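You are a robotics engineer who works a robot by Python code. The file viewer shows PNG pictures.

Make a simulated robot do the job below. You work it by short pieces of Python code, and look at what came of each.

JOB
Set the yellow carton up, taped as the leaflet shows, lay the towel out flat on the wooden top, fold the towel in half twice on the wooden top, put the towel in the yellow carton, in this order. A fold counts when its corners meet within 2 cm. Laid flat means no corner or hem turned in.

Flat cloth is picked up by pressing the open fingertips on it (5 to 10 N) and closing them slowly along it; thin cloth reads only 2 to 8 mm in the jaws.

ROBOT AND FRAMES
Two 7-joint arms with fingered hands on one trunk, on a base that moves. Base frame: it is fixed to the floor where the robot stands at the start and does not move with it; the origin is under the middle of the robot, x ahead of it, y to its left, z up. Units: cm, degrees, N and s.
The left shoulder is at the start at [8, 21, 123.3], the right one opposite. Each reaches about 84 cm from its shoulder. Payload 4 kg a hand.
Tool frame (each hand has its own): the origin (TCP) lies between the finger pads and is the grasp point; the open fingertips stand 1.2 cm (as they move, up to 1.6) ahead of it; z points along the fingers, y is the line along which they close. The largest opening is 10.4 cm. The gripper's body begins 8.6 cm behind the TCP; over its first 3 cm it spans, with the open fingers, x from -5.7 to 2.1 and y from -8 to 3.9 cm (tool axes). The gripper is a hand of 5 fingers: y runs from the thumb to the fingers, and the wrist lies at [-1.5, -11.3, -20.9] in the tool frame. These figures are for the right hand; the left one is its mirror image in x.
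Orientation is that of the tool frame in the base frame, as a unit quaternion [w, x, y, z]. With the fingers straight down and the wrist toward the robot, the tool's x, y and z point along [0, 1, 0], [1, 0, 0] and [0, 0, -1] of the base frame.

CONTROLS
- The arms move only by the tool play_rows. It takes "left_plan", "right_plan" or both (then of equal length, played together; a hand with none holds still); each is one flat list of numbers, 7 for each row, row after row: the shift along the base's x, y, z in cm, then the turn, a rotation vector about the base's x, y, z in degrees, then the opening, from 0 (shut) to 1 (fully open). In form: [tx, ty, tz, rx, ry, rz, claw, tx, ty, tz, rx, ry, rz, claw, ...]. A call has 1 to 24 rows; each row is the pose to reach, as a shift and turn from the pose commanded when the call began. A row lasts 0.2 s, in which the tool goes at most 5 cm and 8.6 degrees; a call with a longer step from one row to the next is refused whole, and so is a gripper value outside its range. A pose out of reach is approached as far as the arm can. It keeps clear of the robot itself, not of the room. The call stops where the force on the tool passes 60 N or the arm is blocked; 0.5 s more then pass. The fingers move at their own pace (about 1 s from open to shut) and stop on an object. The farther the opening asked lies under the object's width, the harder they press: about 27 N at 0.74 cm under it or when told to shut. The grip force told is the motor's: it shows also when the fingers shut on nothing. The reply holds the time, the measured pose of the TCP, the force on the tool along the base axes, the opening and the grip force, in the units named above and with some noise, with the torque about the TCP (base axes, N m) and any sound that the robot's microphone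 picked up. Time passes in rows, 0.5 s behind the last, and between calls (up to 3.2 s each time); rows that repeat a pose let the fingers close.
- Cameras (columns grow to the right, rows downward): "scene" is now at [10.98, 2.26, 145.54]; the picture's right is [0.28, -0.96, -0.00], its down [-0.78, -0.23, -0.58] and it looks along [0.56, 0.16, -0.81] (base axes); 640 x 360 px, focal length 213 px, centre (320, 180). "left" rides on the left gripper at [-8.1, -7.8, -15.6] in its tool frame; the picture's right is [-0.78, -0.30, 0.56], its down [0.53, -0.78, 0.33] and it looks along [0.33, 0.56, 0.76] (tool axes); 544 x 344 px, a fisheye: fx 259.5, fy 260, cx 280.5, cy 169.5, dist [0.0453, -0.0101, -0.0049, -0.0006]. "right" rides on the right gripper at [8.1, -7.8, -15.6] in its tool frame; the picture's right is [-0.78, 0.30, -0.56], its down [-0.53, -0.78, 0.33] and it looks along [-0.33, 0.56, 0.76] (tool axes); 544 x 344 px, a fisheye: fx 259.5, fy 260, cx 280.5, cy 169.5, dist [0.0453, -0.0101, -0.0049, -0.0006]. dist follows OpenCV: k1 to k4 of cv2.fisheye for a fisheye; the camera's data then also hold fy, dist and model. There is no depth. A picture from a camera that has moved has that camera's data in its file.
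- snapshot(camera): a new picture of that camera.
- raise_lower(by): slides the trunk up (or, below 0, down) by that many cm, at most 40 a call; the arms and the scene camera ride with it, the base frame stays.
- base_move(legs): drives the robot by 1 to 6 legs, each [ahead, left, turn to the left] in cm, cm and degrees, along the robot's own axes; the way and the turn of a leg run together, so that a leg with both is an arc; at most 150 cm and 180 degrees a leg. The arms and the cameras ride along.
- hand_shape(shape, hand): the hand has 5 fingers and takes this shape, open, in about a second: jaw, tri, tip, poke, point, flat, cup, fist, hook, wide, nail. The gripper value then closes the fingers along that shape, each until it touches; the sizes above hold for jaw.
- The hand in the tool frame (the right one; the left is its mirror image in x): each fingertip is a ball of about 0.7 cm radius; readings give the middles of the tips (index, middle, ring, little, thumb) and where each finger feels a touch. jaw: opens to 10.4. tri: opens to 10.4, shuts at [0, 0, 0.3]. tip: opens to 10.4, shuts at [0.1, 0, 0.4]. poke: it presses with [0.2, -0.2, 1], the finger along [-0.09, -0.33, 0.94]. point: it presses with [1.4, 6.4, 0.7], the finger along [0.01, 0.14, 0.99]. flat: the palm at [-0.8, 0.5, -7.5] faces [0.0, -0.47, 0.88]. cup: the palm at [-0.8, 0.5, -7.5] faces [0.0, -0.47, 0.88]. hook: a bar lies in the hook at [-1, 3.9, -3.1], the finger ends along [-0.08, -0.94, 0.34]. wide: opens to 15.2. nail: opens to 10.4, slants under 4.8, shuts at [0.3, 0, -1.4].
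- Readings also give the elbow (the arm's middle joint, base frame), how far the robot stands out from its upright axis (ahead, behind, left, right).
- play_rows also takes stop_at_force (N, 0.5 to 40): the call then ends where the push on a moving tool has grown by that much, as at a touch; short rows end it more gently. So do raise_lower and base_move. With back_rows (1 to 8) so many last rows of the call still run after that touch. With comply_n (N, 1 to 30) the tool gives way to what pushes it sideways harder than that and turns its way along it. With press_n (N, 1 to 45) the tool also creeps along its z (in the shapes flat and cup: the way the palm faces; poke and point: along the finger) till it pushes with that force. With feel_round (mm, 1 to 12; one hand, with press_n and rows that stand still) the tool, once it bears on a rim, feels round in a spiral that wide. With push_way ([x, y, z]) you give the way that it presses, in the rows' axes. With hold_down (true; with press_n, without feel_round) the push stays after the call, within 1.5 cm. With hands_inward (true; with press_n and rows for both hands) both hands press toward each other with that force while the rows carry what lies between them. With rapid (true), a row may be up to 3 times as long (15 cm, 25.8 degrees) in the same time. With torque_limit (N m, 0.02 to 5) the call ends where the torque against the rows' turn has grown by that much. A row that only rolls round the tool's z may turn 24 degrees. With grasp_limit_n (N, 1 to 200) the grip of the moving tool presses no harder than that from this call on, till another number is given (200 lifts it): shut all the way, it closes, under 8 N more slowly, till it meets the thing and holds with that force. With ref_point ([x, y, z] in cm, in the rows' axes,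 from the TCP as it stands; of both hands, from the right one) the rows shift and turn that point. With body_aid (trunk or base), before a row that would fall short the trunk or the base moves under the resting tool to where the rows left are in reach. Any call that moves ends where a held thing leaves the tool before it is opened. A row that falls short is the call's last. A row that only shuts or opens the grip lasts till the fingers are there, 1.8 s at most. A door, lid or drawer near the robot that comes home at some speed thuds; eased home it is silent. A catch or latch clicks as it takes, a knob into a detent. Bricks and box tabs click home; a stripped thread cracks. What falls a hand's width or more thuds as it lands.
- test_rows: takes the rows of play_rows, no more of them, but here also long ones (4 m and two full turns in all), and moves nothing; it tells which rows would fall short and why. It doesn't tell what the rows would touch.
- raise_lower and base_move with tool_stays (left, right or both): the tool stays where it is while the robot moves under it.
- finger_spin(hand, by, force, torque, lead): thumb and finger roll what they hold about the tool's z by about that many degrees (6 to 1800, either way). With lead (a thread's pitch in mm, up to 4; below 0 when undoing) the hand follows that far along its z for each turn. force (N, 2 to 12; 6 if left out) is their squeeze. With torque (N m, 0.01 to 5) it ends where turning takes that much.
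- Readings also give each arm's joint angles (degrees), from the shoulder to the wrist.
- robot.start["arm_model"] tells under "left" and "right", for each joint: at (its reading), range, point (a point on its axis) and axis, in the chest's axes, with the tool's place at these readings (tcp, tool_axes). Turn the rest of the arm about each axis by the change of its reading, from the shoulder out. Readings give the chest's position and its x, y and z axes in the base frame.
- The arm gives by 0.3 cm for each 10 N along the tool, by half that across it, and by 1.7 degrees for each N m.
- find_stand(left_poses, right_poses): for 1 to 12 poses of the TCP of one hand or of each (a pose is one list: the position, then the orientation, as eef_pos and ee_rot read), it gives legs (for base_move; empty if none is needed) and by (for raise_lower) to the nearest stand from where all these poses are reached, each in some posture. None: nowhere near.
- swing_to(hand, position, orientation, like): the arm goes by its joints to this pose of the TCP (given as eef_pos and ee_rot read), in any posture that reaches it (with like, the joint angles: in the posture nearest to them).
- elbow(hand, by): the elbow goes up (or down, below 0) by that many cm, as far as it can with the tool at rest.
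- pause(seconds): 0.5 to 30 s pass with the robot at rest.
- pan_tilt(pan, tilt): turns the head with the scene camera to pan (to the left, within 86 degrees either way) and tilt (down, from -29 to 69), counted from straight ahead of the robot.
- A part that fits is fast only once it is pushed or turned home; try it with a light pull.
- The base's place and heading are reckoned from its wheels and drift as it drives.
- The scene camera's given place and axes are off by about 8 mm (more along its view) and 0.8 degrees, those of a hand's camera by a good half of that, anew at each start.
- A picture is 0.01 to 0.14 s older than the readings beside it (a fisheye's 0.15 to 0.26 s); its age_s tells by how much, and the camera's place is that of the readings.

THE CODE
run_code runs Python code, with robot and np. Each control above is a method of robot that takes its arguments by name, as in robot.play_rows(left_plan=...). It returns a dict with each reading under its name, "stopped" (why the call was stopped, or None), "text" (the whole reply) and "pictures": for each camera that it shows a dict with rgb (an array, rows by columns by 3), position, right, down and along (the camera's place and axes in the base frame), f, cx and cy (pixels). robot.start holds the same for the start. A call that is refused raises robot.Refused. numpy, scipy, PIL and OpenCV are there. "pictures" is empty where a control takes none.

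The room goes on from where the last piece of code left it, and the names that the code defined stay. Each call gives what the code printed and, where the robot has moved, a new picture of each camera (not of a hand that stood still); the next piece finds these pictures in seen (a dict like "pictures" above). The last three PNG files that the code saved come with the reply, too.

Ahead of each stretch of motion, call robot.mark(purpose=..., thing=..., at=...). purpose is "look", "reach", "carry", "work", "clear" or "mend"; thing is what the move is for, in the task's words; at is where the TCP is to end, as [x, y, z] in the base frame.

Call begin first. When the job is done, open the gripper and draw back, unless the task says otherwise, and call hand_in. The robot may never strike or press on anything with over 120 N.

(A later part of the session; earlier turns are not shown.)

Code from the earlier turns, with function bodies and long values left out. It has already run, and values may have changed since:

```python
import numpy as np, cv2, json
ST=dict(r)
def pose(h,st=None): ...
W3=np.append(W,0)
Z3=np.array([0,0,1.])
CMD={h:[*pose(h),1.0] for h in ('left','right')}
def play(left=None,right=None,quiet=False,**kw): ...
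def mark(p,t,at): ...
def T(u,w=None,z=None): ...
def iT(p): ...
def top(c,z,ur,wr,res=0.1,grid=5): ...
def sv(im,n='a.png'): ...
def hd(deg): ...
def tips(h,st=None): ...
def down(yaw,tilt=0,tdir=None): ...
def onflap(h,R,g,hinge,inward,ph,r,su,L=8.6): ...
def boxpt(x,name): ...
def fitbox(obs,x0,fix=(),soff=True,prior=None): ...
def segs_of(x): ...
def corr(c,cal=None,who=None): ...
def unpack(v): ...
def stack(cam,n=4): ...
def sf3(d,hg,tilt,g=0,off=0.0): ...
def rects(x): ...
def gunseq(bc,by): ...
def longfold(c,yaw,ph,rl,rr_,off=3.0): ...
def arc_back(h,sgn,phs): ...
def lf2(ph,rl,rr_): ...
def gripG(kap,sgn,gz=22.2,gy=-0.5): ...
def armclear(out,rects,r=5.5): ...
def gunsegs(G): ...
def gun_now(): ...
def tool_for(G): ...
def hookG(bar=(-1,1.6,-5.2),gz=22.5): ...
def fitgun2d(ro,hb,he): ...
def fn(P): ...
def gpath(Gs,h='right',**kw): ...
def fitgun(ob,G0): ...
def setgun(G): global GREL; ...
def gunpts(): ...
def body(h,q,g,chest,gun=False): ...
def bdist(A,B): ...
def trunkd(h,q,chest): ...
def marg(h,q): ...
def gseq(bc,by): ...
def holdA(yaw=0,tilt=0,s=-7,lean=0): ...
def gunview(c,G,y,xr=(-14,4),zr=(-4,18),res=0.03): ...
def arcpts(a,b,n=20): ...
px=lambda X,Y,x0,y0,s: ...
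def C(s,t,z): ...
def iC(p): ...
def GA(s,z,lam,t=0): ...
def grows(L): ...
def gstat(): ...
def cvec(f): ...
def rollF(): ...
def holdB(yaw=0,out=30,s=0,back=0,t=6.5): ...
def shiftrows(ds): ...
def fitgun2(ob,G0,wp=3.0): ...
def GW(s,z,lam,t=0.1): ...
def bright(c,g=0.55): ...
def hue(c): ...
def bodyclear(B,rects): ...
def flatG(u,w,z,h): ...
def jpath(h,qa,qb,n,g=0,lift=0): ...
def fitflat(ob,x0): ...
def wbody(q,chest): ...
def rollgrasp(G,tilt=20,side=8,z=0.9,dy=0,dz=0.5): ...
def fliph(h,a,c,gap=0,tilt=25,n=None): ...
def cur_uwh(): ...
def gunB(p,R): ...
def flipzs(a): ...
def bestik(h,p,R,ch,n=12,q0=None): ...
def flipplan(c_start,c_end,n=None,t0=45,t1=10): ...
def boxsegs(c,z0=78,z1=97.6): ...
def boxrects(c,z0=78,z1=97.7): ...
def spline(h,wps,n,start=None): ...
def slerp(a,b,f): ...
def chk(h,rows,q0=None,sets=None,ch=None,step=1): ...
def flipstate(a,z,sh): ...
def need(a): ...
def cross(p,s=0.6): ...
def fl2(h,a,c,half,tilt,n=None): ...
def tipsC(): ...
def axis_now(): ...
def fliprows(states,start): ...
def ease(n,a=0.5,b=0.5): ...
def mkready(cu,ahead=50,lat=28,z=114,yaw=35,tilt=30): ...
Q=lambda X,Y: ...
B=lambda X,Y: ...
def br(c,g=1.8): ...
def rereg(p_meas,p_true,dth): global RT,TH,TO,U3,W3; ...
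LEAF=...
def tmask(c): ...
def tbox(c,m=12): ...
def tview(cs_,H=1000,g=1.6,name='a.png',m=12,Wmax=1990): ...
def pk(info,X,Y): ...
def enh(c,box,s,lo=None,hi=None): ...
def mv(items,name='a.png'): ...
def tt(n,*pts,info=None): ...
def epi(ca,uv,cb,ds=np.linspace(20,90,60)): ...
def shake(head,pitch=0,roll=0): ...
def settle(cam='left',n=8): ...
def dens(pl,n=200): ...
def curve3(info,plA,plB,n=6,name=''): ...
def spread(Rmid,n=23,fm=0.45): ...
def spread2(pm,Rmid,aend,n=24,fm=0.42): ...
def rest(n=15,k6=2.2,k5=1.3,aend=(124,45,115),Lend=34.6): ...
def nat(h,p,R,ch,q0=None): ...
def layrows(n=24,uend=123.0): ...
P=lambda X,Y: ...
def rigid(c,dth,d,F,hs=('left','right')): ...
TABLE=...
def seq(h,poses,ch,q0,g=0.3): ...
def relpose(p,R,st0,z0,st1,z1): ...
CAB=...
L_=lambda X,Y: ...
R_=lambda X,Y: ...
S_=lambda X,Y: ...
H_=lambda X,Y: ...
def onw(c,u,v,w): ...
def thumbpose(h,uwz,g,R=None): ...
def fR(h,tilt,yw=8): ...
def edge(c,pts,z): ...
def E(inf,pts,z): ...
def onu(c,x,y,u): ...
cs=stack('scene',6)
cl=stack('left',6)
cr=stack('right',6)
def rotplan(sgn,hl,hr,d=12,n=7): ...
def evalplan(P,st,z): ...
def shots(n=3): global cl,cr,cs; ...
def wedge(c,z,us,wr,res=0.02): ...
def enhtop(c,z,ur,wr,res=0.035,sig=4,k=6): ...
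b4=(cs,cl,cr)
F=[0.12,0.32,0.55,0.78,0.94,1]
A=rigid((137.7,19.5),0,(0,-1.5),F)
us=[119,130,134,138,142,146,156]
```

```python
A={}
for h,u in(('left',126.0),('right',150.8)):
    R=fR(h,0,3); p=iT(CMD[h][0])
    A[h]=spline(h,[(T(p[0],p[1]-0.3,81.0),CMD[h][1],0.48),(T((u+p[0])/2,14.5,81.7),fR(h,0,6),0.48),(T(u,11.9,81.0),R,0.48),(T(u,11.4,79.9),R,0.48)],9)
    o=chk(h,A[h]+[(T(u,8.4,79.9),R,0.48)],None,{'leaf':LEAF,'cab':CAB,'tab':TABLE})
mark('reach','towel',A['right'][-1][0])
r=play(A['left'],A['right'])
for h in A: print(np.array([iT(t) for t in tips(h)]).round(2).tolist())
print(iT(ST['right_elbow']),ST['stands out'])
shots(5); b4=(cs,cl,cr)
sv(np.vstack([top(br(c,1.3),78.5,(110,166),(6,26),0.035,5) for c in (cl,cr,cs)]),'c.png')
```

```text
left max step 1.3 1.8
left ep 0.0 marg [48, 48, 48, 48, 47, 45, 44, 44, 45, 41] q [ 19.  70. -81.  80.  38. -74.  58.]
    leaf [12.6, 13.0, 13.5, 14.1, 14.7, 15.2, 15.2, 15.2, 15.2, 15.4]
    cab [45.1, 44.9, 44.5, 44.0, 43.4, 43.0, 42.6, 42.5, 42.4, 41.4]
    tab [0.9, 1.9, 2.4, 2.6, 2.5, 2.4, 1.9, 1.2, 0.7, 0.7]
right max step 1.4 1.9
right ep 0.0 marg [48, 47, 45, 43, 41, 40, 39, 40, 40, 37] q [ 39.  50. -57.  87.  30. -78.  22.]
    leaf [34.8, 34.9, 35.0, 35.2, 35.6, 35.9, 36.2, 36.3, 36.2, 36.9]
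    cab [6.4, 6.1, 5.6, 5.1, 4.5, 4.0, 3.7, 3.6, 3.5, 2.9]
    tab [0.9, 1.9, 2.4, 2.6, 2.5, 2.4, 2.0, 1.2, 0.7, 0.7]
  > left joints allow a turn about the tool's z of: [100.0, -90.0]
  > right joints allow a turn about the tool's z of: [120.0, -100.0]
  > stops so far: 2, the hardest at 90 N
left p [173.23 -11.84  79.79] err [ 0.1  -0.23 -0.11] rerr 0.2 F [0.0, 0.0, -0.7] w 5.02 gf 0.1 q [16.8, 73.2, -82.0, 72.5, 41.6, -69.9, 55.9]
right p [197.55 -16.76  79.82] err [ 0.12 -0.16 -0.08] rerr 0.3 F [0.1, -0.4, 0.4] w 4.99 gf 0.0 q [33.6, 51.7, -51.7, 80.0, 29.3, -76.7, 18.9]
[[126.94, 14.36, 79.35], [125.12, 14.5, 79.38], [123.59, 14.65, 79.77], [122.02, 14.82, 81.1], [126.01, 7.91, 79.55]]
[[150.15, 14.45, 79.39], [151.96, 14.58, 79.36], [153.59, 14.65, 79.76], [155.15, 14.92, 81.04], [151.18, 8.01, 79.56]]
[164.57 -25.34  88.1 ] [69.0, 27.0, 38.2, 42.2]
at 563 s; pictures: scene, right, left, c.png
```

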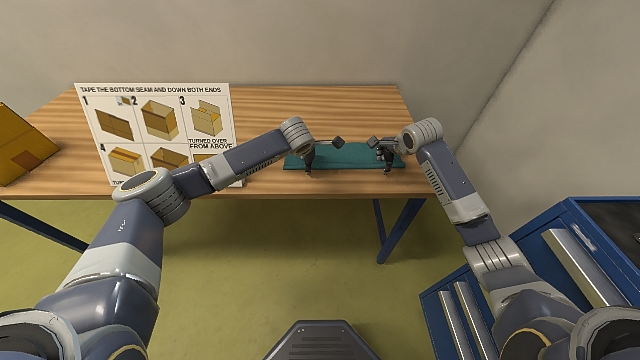

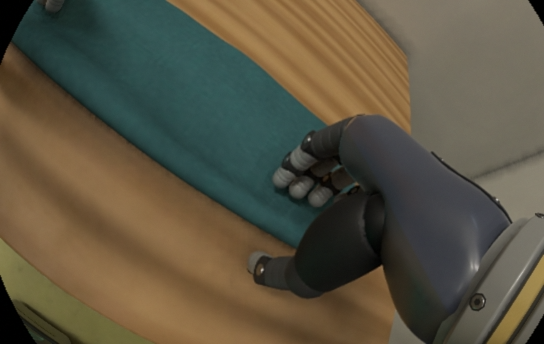

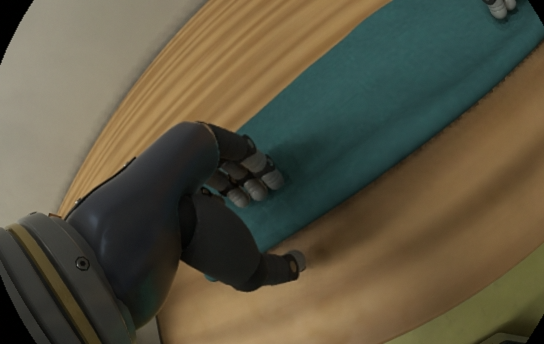

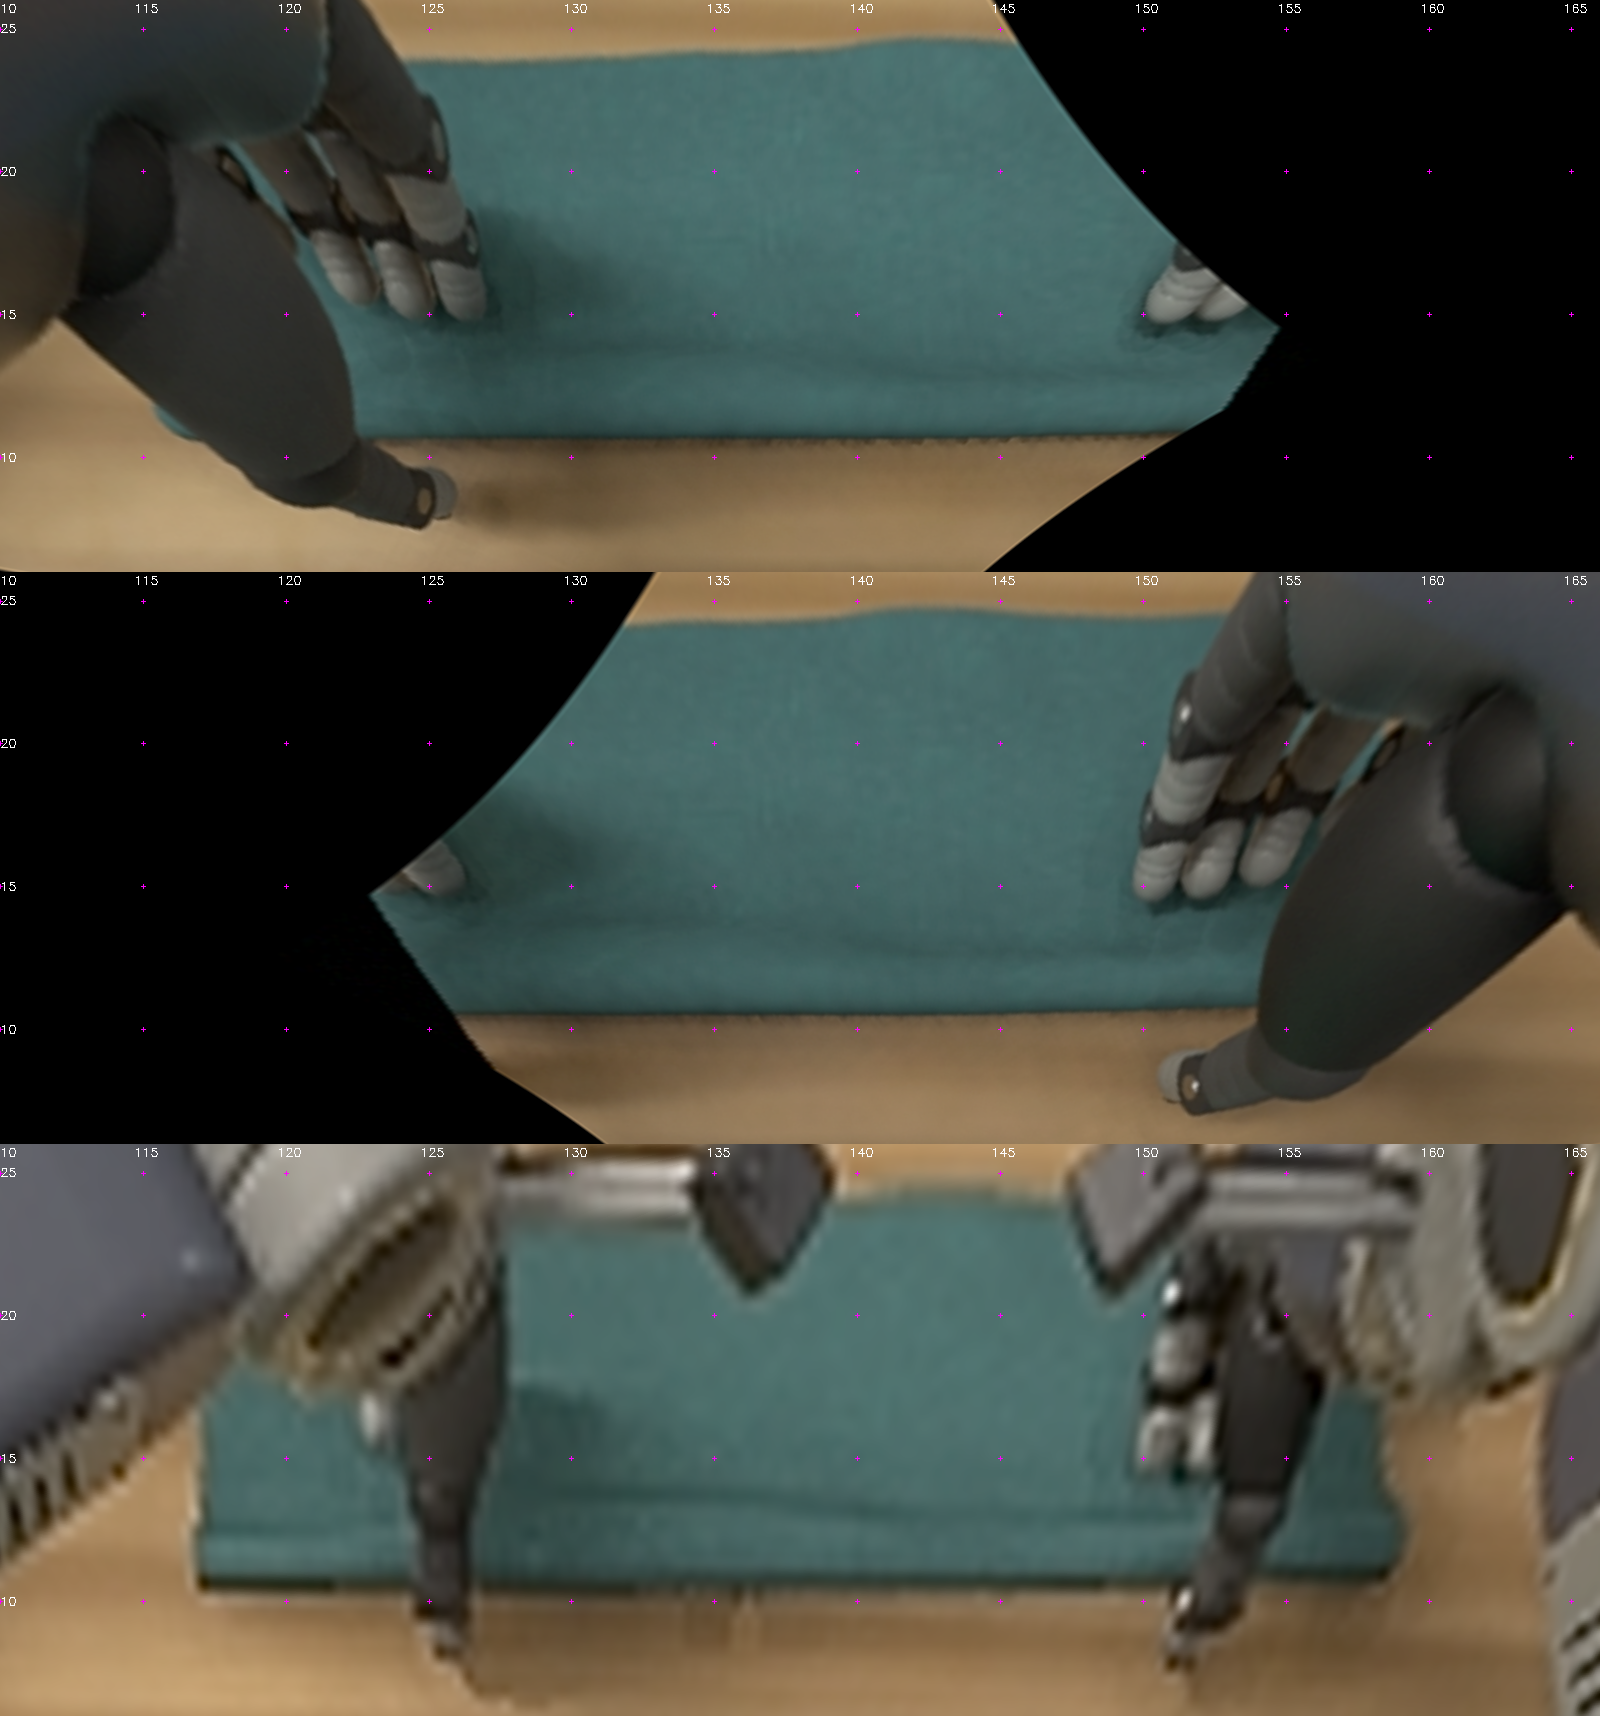

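```python
def meas(prev,us=(130,134,138,142,146,148,153),hr=(21.5,26),kr=(8.6,12.4)):
    for c0_,c1_ in zip(prev,(cs,cl,cr)):
        h0,h1=wedge(c0_,78.6,us,hr),wedge(c1_,78.6,us,hr); k0,k1=wedge(c0_,78.9,us,kr),wedge(c1_,78.9,us,kr)
        print(c1_['who'],'hem',h1,'d',h1-h0,'\n   crease',k1,'d',k1-k0)
F=ease(7)
A={h:[(CMD[h][0]-W3*d*f,CMD[h][1],0.48) for f in F] for h,d in(('left',1.6),('right',2.2))}
mark('work','towel',A['right'][-1][0])
r=play(A['left'],A['right'])
shots(5); meas(b4)
sv(np.vstack([top(br(c,1.3),78.5,(110,166),(6,26),0.035,5) for c in (cl,cr,cs)]),'c.png')
```

```text
> left joints allow a turn about the tool's z of: [110.0, -90.0]
  > right joints allow a turn about the tool's z of: [80.0, -110.0]
  > stops so far: 2, the hardest at 90 N
left p [172.76 -13.26  79.73] err [-0.05 -0.08 -0.17] rerr 0.2 F [-0.3, 0.8, -0.2] w 5.02 gf 0.0 q [18.5, 72.3, -82.5, 76.9, 40.2, -71.7, 58.0]
right p [196.99 -18.85  79.8 ] err [ 0.01 -0.1  -0.1 ] rerr 0.3 F [0.3, -0.2, 0.4] w 4.99 gf 0.0 q [36.8, 49.2, -53.5, 85.7, 28.6, -78.8, 20.0]
scene hem [24.   24.06 23.89 23.99 23.83 24.11 24.12] d [ 0.41  0.51  0.31 -0.13 -0.08  0.59 -0.92] 
   crease [10.17 10.2  10.15 10.28 10.33 10.41 10.22] d [0.07 0.08 0.07 0.17 0.15 0.17 0.25]
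left hem [23.69 23.85 23.91 24.35   nan   nan   nan] d [-0.11 -0.19 -0.16 -0.14   nan   nan   nan] 
   crease [10.5  10.45 10.43 10.44 10.48 10.51   nan] d [-0.02 -0.06 -0.05 -0.06 -0.08   nan   nan]
right hem [  nan   nan 23.92 24.39 24.14 24.01 24.27] d [  nan   nan -0.23 -0.19 -0.23 -0.27 -0.32] 
   crease [10.33 10.21 10.23 10.18 10.25 10.28 10.44] d [-0.06 -0.11 -0.12 -0.14 -0.13 -0.13 -0.28]
at 564 s; pictures: scene, right, left, c.png
```

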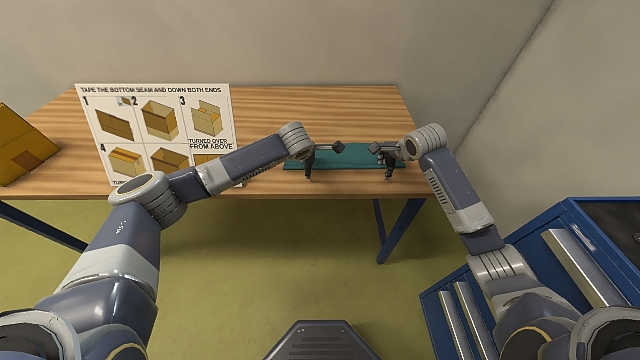

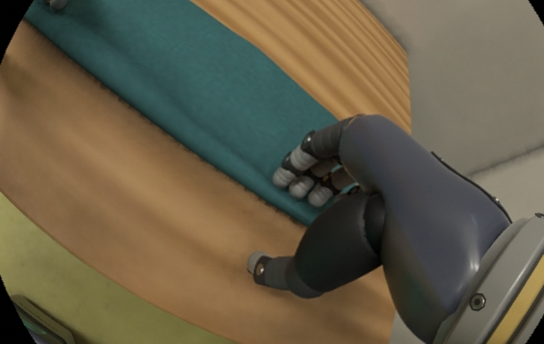

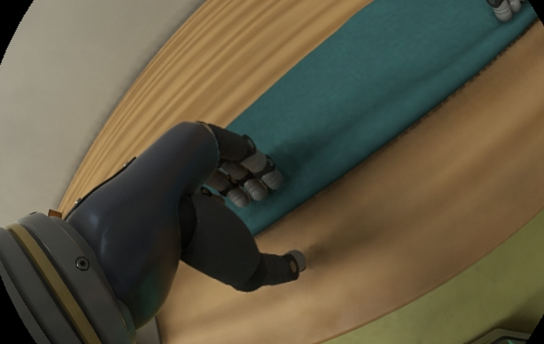

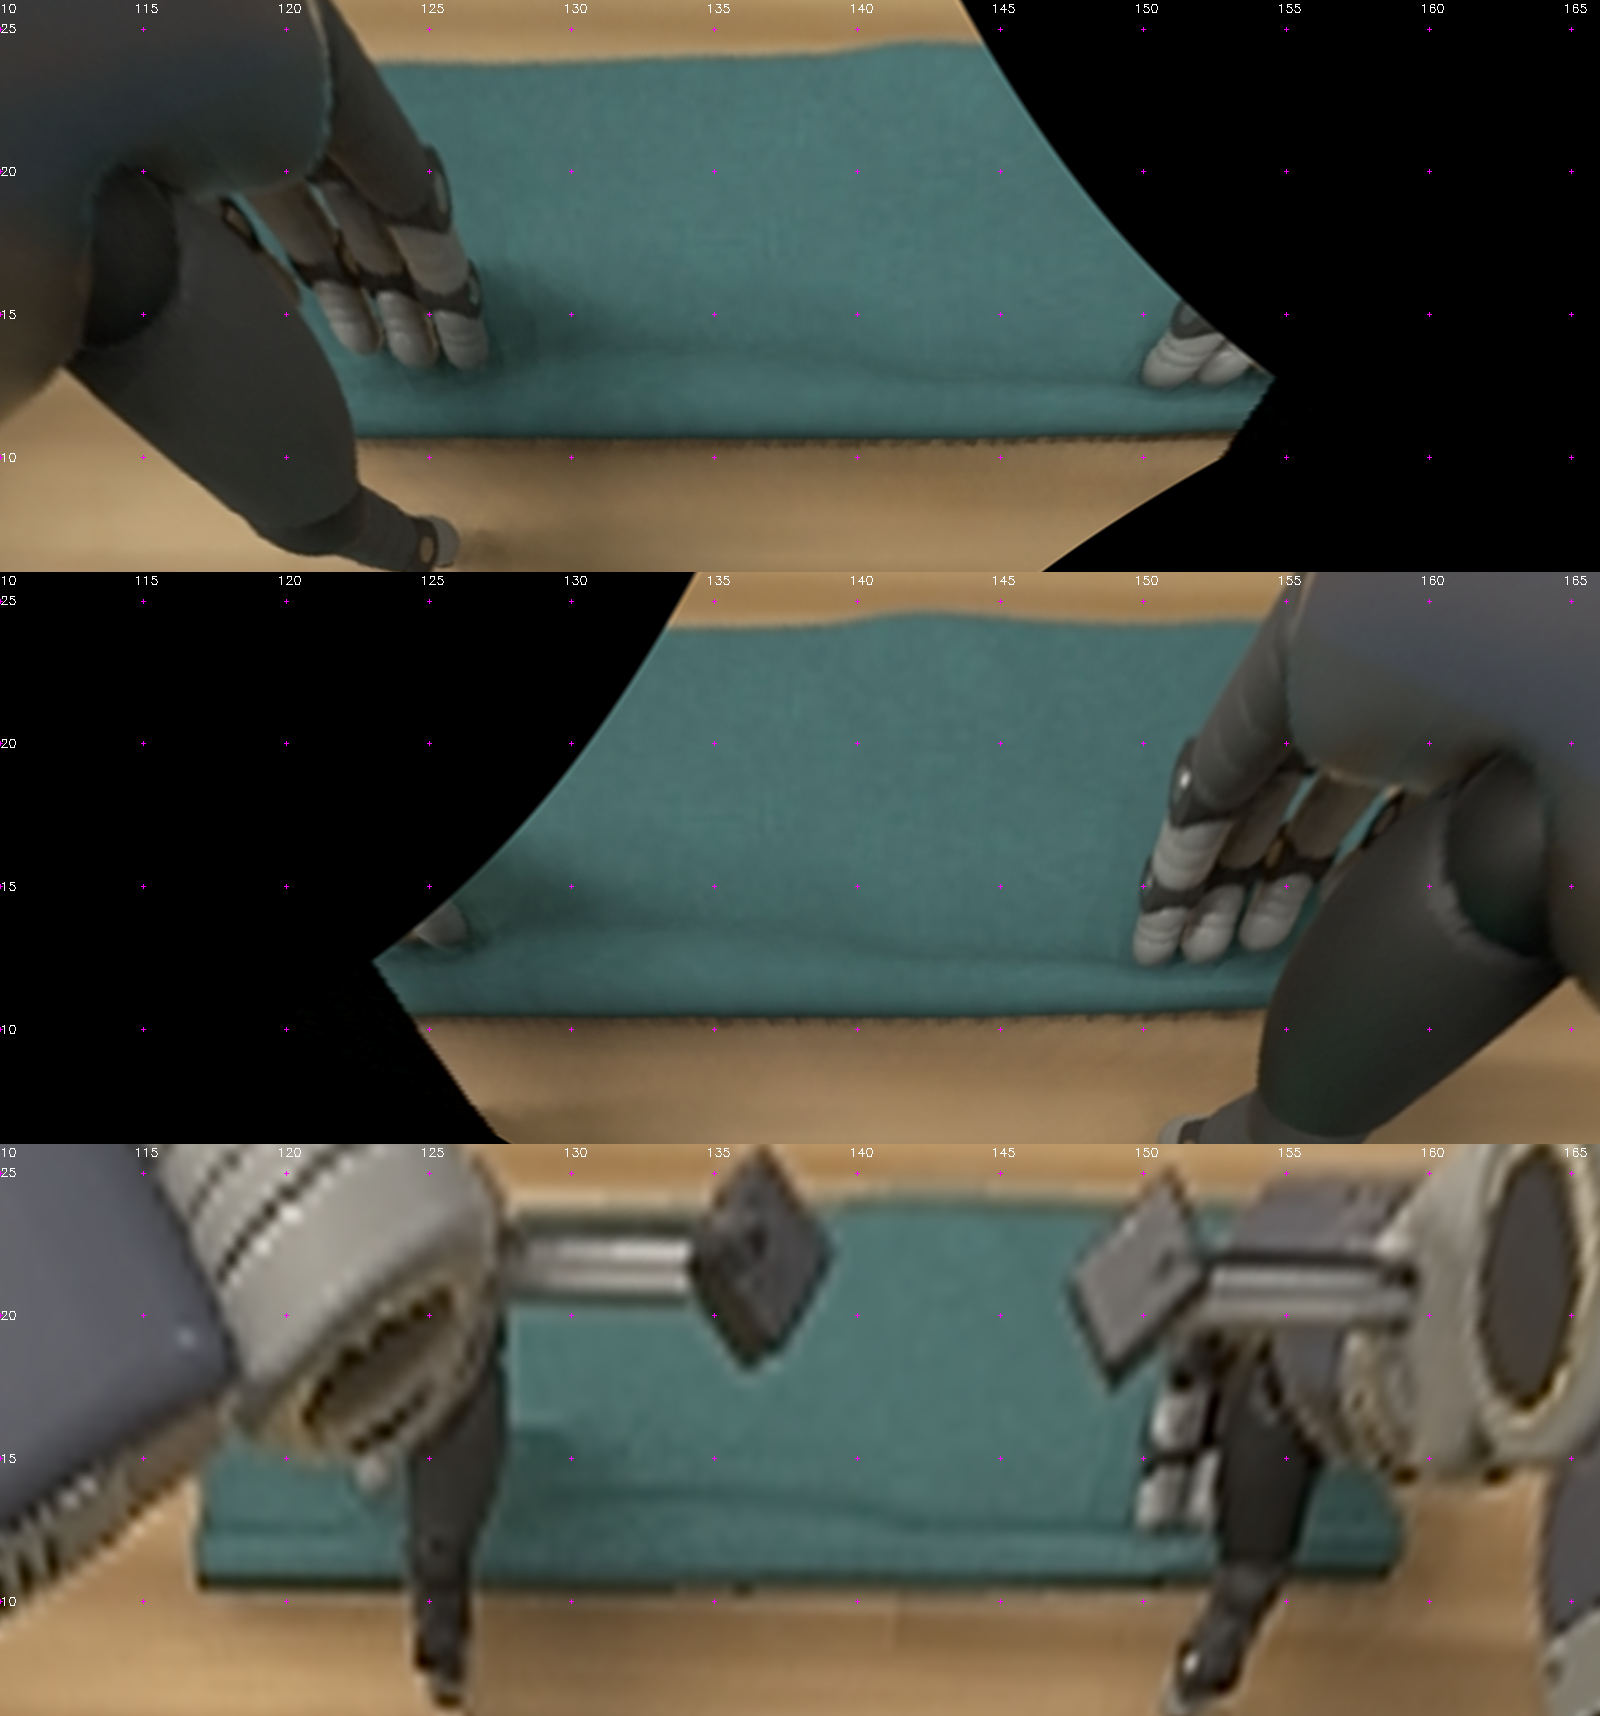

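```python
F=ease(5)
A={h:[(CMD[h][0]-W3*d*f,CMD[h][1],0.48) for f in F] for h,d in(('left',1.2),('right',1.2))}
mark('work','towel',A['right'][-1][0])
r=play(A['left'],A['right']); print(ST['stands out'])
shots(5); meas(b4,us=(126,130,134,138,142,146,148,153))
sv(np.vstack([top(br(c,1.3),78.5,(110,166),(6,26),0.035,5) for c in (cl,cr,cs)]),'c.png')
```

```text
> left joints allow a turn about the tool's z of: [120.0, -100.0]
  > right joints allow a turn about the tool's z of: [80.0, -120.0]
  > stops so far: 2, the hardest at 90 N
left p [172.61 -14.55  79.63] err [ 0.04 -0.2  -0.27] rerr 0.2 F [-0.1, -0.8, -0.5] w 5.01 gf 0.1 q [19.6, 72.1, -83.6, 80.1, 39.7, -72.8, 60.0]
right p [196.86 -20.12  79.81] err [ 0.12 -0.19 -0.09] rerr 0.3 F [0.3, -0.3, 0.2] w 4.99 gf 0.0 q [38.3, 47.5, -54.0, 88.8, 27.8, -80.1, 20.2]
[66.1, 27.0, 39.4, 42.8]
scene hem [23.89 23.19 23.35 23.17 23.35 23.14 23.04 23.22] d [-1.67 -0.4  -0.2  -0.41 -0.77 -0.77 -0.48 -1.82] 
   crease [ 9.86 10.09 10.25 10.27 10.17 10.06 10.17 11.  ] d [-0.26 -0.01  0.13  0.19  0.06 -0.12 -0.07  1.03]
left hem [23.17 23.19 23.38 23.19 23.57   nan   nan   nan] d [-0.59 -0.61 -0.66 -0.88 -0.92   nan   nan   nan] 
   crease [10.31 10.35 10.31 10.31 10.28 10.35 10.37   nan] d [-0.22 -0.17 -0.2  -0.17 -0.22 -0.21   nan   nan]
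right hem [  nan   nan   nan 23.2  23.63 23.42 23.29 23.34] d [  nan   nan   nan -0.95 -0.95 -0.95 -0.99 -1.25] 
   crease [  nan 10.13 10.08 10.1  10.09 10.15 10.2   9.79] d [  nan -0.26 -0.24 -0.25 -0.23 -0.23 -0.21 -0.93]
at 566 s; pictures: scene, right, left, c.png
```

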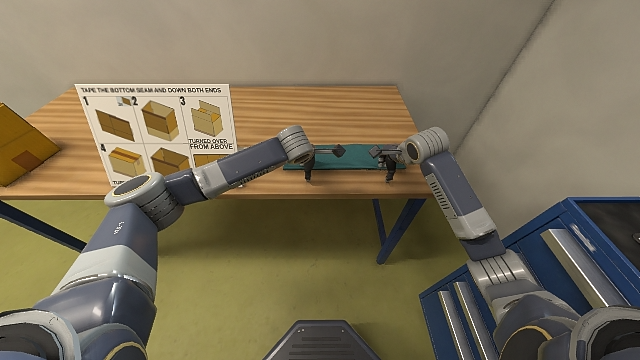

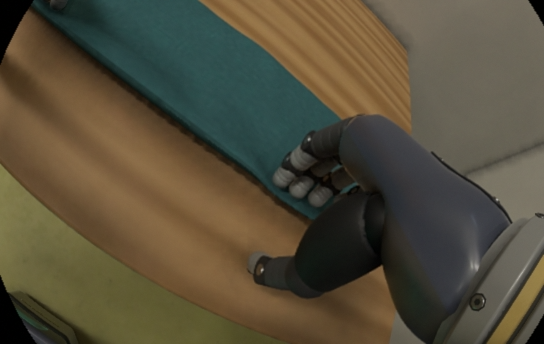

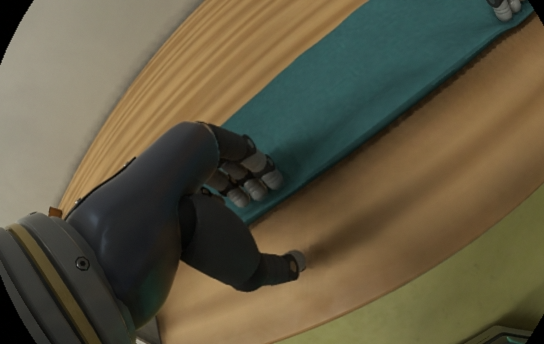

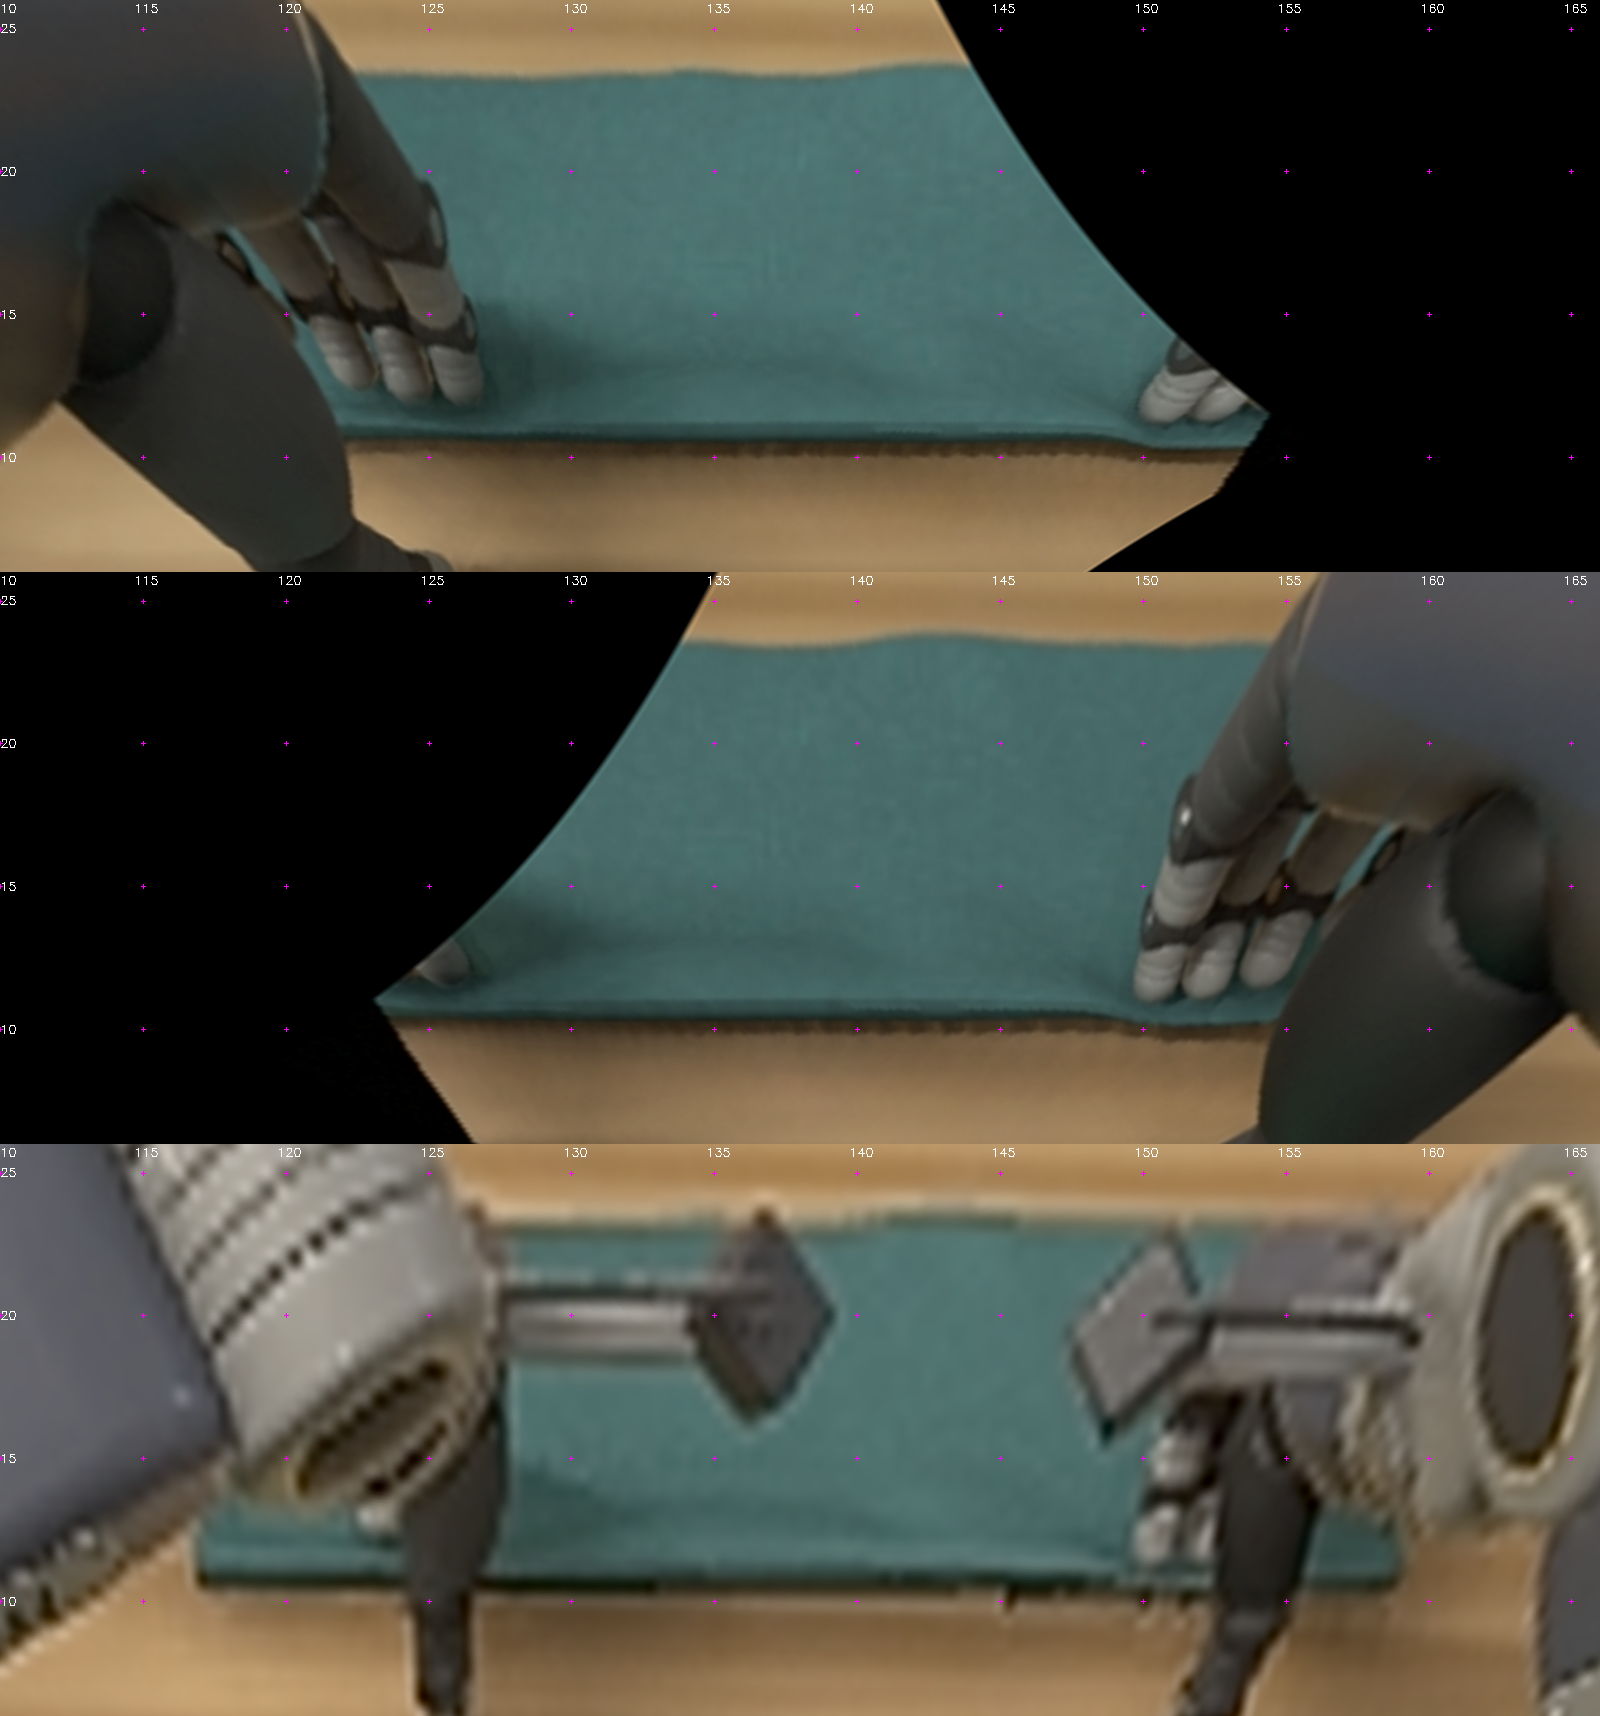

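```python
A={}
for h,d in(('left',0.55),('right',0.45)):
    p,R,g=CMD[h]
    A[h]=[(p-W3*d*f+Z3*z,R,g) for f,z in((0.3,0),(0.7,0),(1,0.05),(1.1,0.5),(1.0,1.5),(0,3.2),(-3,4.6),(-5,5))]
mark('work','towel',A['right'][-1][0])
r=play(A['left'],A['right']); print(ST['stands out'])
shots(5); meas(b4,us=(126,130,134,138,142,146,148,153))
sv(np.vstack([top(br(c,1.3),78.5,(110,166),(6,26),0.035,5) for c in (cl,cr,cs)]),'c.png')
```

```text
> left joints allow a turn about the tool's z of: [100.0, -90.0]
  > right joints allow a turn about the tool's z of: [130.0, -110.0]
  > stops so far: 2, the hardest at 90 N
left p [173.08 -11.81  84.81] err [-0.04 -0.15 -0.09] rerr 0.3 F [-1.3, -0.6, -0.7] w 5.01 gf 0.0 q [16.8, 78.4, -78.7, 74.3, 46.1, -74.9, 54.3]
right p [197.33 -17.84  84.88] err [ 0.14 -0.12 -0.02] rerr 0.4 F [0.7, 0.3, 0.7] w 4.99 gf 0.0 q [34.1, 56.7, -50.2, 84.5, 33.0, -84.3, 20.7]
[68.9, 27.0, 38.5, 43.4]
scene hem [23.26 22.92 23.09 22.89 23.21 23.   22.88   nan] d [-2.3  -0.67 -0.46 -0.69 -0.91 -0.91 -0.64   nan] 
   crease [10.07 10.27 10.15 10.17 10.08 10.02 10.08  9.6 ] d [-0.05  0.17  0.03  0.09 -0.03 -0.16 -0.16 -0.37]
left hem [23.41 23.44 23.6  23.47 23.75 23.55 23.44   nan] d [-0.35 -0.36 -0.44 -0.6  -0.74   nan   nan   nan] 
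   crease [10.18 10.2  10.2  10.19 10.2  10.21 10.21   nan] d [-0.35 -0.32 -0.31 -0.29 -0.3  -0.35   nan   nan]
right hem [  nan 23.23 23.42 23.27 23.58 23.36 23.26 23.47] d [  nan   nan -0.69 -0.88 -1.   -1.01 -1.02 -1.12] 
   crease [ 9.96  9.95  9.96  9.96  9.95 10.    9.99  9.84] d [  nan -0.44 -0.36 -0.39 -0.37 -0.38 -0.42 -0.88]
at 568 s; pictures: scene, right, left, c.png
```

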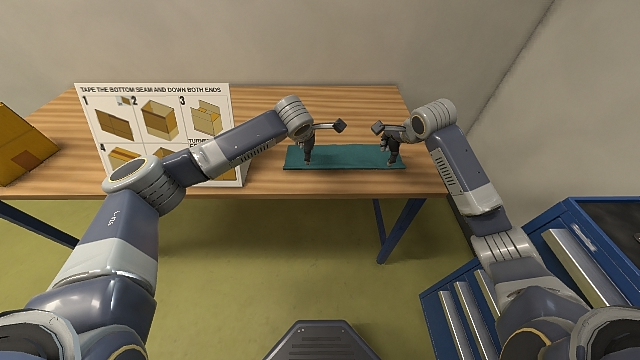

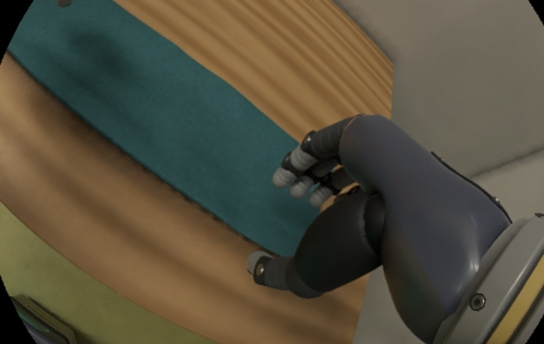

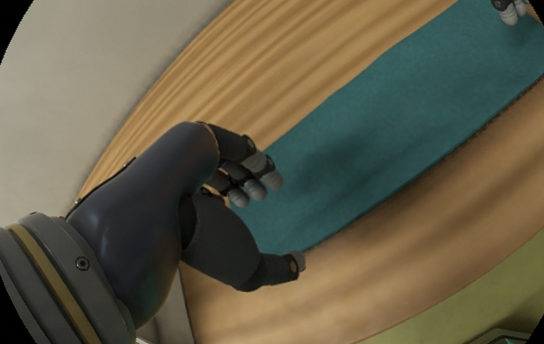

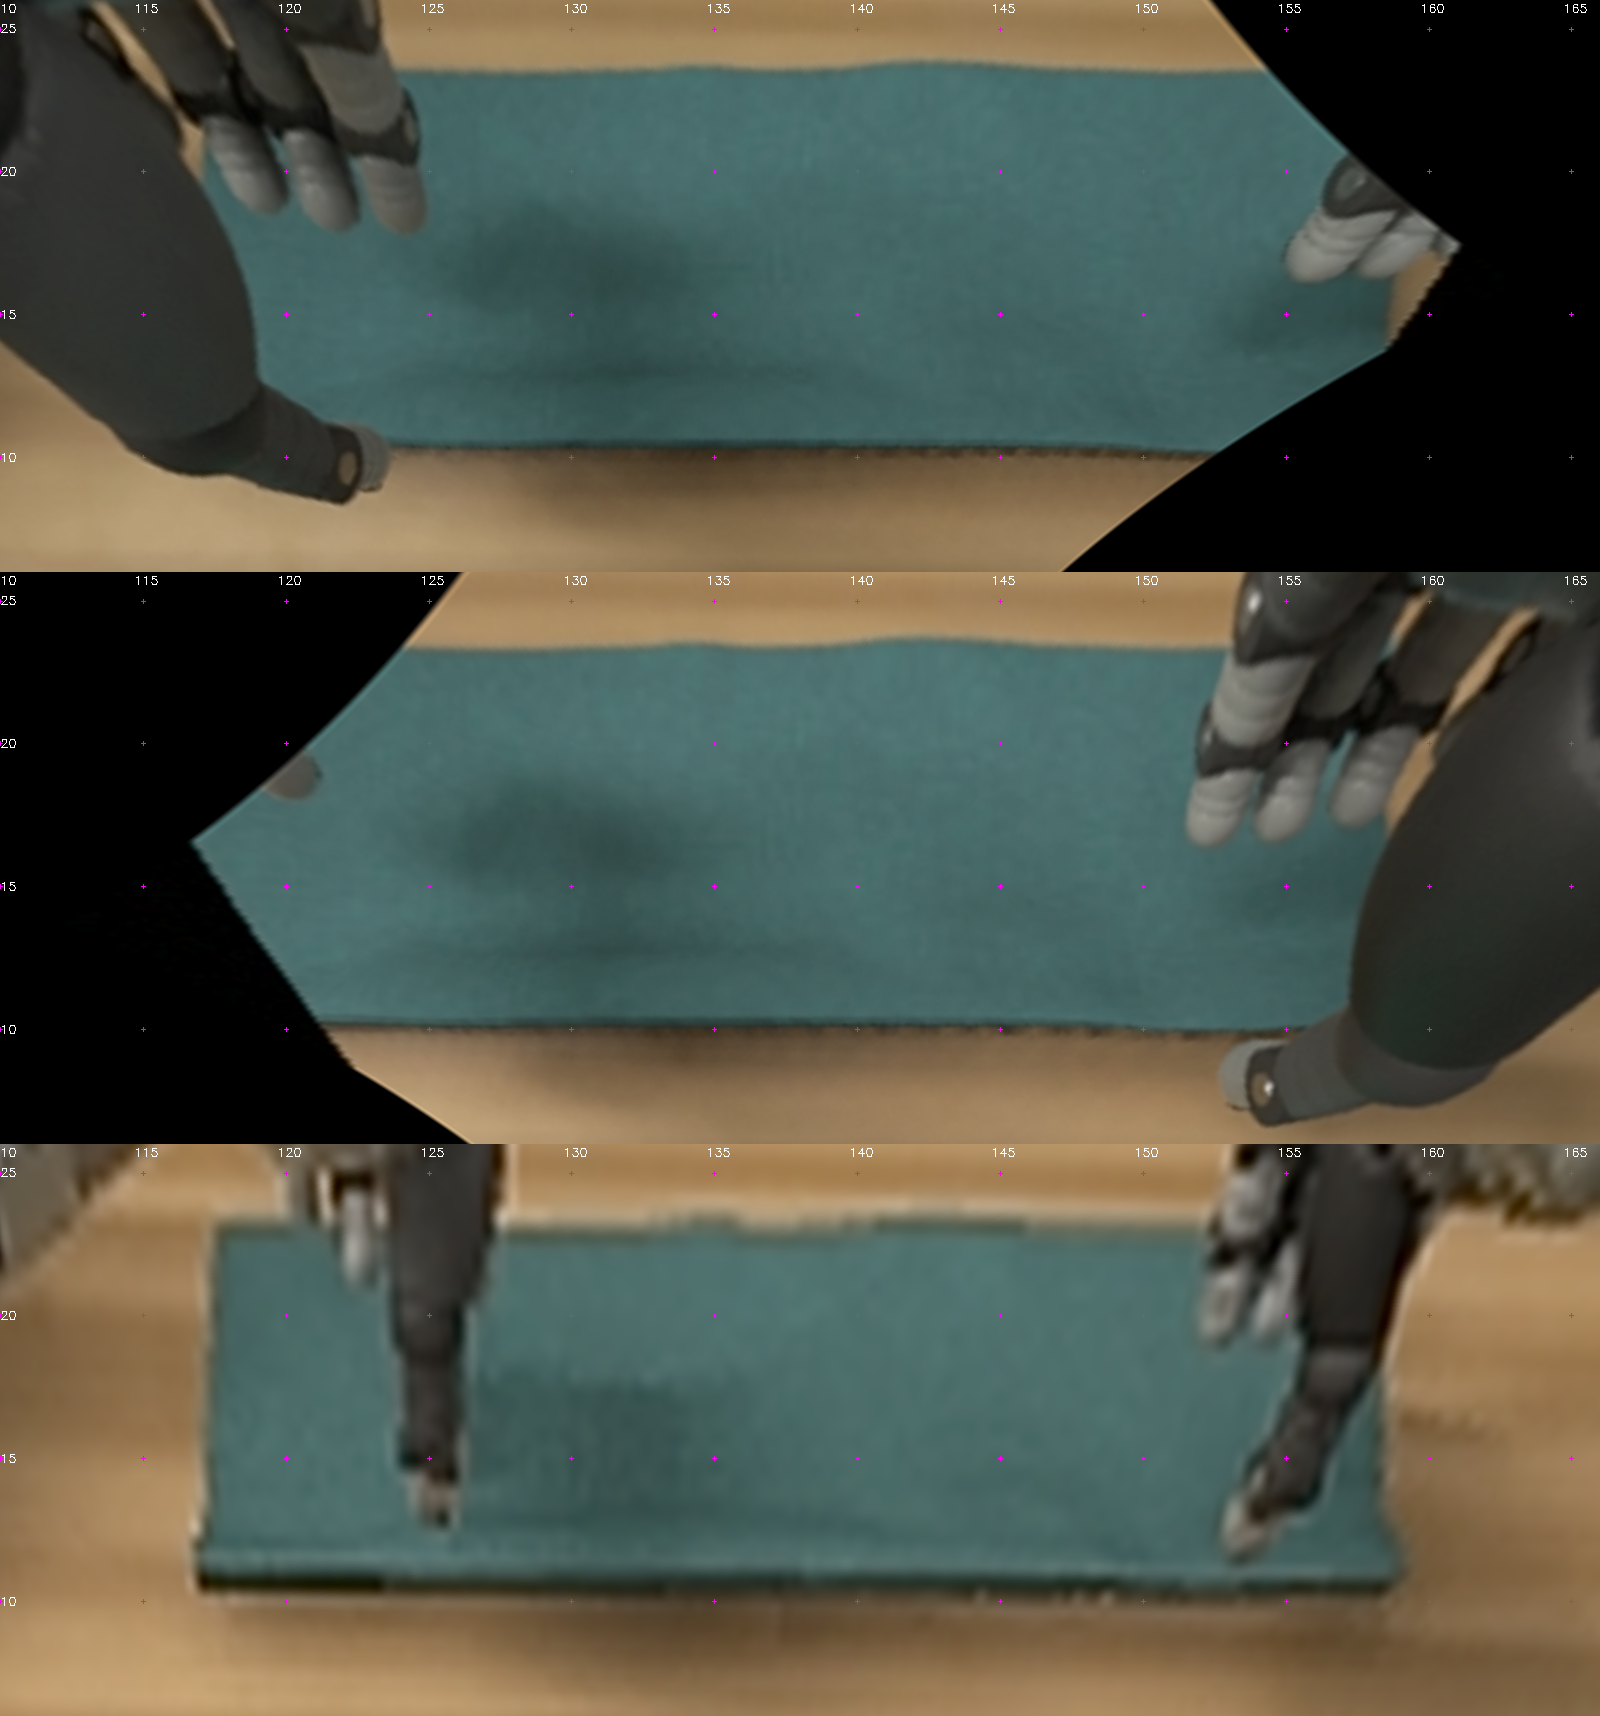

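```python
C1=np.array([137.8,16.7])
def rotplan(sgn,hl,hr,dl=11,dr=11,uc=137,n=6,g=0.42,bulge=3,off=0.7):
    out={}
    for h,sg,h0,d in(('left',-1,hl,dl),('right',1,hr,dr)):
        rows=[]
        for f in np.linspace(0,1,n):
            c=np.array([C1[0]+(uc-C1[0])*f,C1[1]+(18.6-C1[1])*f+bulge*np.sin(np.pi*f)*f,79.45]); th=90*f*sgn
            rows.append((T(c+hd(th)*d*sg+hd(th+90)*off),down(h0+th),g))
        out[h]=rows
    return out
import time as tm; t0=tm.time()
for sgn,hl,hr in((1,20,50),(1,35,50),(1,35,35),(-1,130,160),(-1,130,145),(-1,145,145)):
    for st,z in(((133,-32,0),122),((133,-26,0),128),((136,-32,-12*sgn),124),((136,-32,12*sgn),124)):
        print(sgn,hl,hr,st,z,evalplan(rotplan(sgn,hl,hr),st,z)[0])
print(tm.time()-t0)
```

```text
1 20 50 (133, -32, 0) 122  l ep 0.0 marg 18 q6min 43 r ep 0.0 marg 26 q6min 47 leaf 2.4 cab 5.9 arms 4.0
1 20 50 (133, -26, 0) 128  l ep 0.0 marg 21 q6min 32 r ep 0.0 marg 38 q6min 40 leaf 2.0 cab 7.1 arms 6.2
1 20 50 (136, -32, -12) 124  l ep 0.0 marg 21 q6min 39 r ep 0.0 marg 15 q6min 38 leaf 2.7 cab 4.6 arms 4.2
1 20 50 (136, -32, 12) 124  l ep 0.0 marg 26 q6min 40 r ep 0.0 marg 28 q6min 47 leaf 3.4 cab 6.3 arms 5.3
1 35 50 (133, -32, 0) 122  l ep 0.0 marg 9 q6min 39 r ep 0.0 marg 26 q6min 47 leaf 4.2 cab 5.9 arms 2.5
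1 35 50 (133, -26, 0) 128  l ep 0.0 marg 24 q6min 28 r ep 0.0 marg 38 q6min 40 leaf 3.9 cab 7.1 arms 4.5
1 35 50 (136, -32, -12) 124  l ep 0.0 marg 22 q6min 33 r ep 0.0 marg 15 q6min 38 leaf 4.5 cab 4.6 arms 3.0
1 35 50 (136, -32, 12) 124  l ep 0.0 marg 17 q6min 39 r ep 0.0 marg 28 q6min 47 leaf 5.2 cab 6.3 arms 3.4
1 35 35 (133, -32, 0) 122  l ep 0.0 marg 9 q6min 39 r ep 0.0 marg 16 q6min 47 leaf 4.2 cab 8.0 arms 0.5
1 35 35 (133, -26, 0) 128  l ep 0.0 marg 24 q6min 28 r ep 0.0 marg 24 q6min 41 leaf 3.9 cab 8.7 arms 2.1
1 35 35 (136, -32, -12) 124  l ep 0.0 marg 22 q6min 33 r ep 0.0 marg 21 q6min 38 leaf 4.5 cab 7.2 arms 1.3
1 35 35 (136, -32, 12) 124  l ep 0.0 marg 17 q6min 39 r ep 0.0 marg 17 q6min 48 leaf 5.2 cab 8.1 arms 1.0
-1 130 160 (133, -32, 0) 122  l ep 0.0 marg 21 q6min 37 r ep 0.0 marg 26 q6min 56 leaf 6.4 cab 0.6 arms 6.2
-1 130 160 (133, -26, 0) 128  l ep 0.0 marg 22 q6min 27 r ep 0.0 marg 1 q6min 19 leaf 4.9 cab 4.0 arms 6.2
-1 130 160 (136, -32, 12) 124  l ep 0.0 marg 11 q6min 33 r ep 0.0 marg 8 q6min 36 leaf 10.2 cab 2.0 arms 5.4
-1 130 160 (136, -32, -12) 124  l ep 0.0 marg 21 q6min 32 r ep 0.0 marg 28 q6min 57 leaf 5.7 cab -1.6 arms 6.2
-1 130 145 (133, -32, 0) 122  l ep 0.0 marg 21 q6min 37 r ep 0.0 marg 28 q6min 62 leaf 6.4 cab 1.7 arms 5.5
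-1 130 145 (133, -26, 0) 128  l ep 0.0 marg 22 q6min 27 r ep 0.0 marg 2 q6min 20 leaf 4.9 cab 7.3 arms 6.5
-1 130 145 (136, -32, 12) 124  l ep 0.0 marg 11 q6min 33 r ep 0.0 marg 12 q6min 42 leaf 10.2 cab 4.8 arms 3.8
-1 130 145 (136, -32, -12) 124  l ep 0.0 marg 21 q6min 32 r ep 0.0 marg 18 q6min 56 leaf 5.7 cab -1.2 arms 6.5
-1 145 145 (133, -32, 0) 122  l ep 0.0 marg 14 q6min 38 r ep 0.0 marg 28 q6min 62 leaf 7.8 cab 1.7 arms 4.1
-1 145 145 (133, -26, 0) 128  l ep 0.0 marg 15 q6min 33 r ep 0.0 marg 2 q6min 20 leaf 6.0 cab 7.3 arms 6.1
-1 145 145 (136, -32, 12) 124  l ep 0.0 marg 23 q6min 34 r ep 0.0 marg 12 q6min 42 leaf 11.9 cab 4.8 arms 2.7
-1 145 145 (136, -32, -12) 124  l ep 0.0 marg 13 q6min 36 r ep 0.0 marg 18 q6min 56 leaf 6.7 cab -1.2 arms 5.3
4.617695093154907
at 568 s; pictures: none, as the robot has not moved
```

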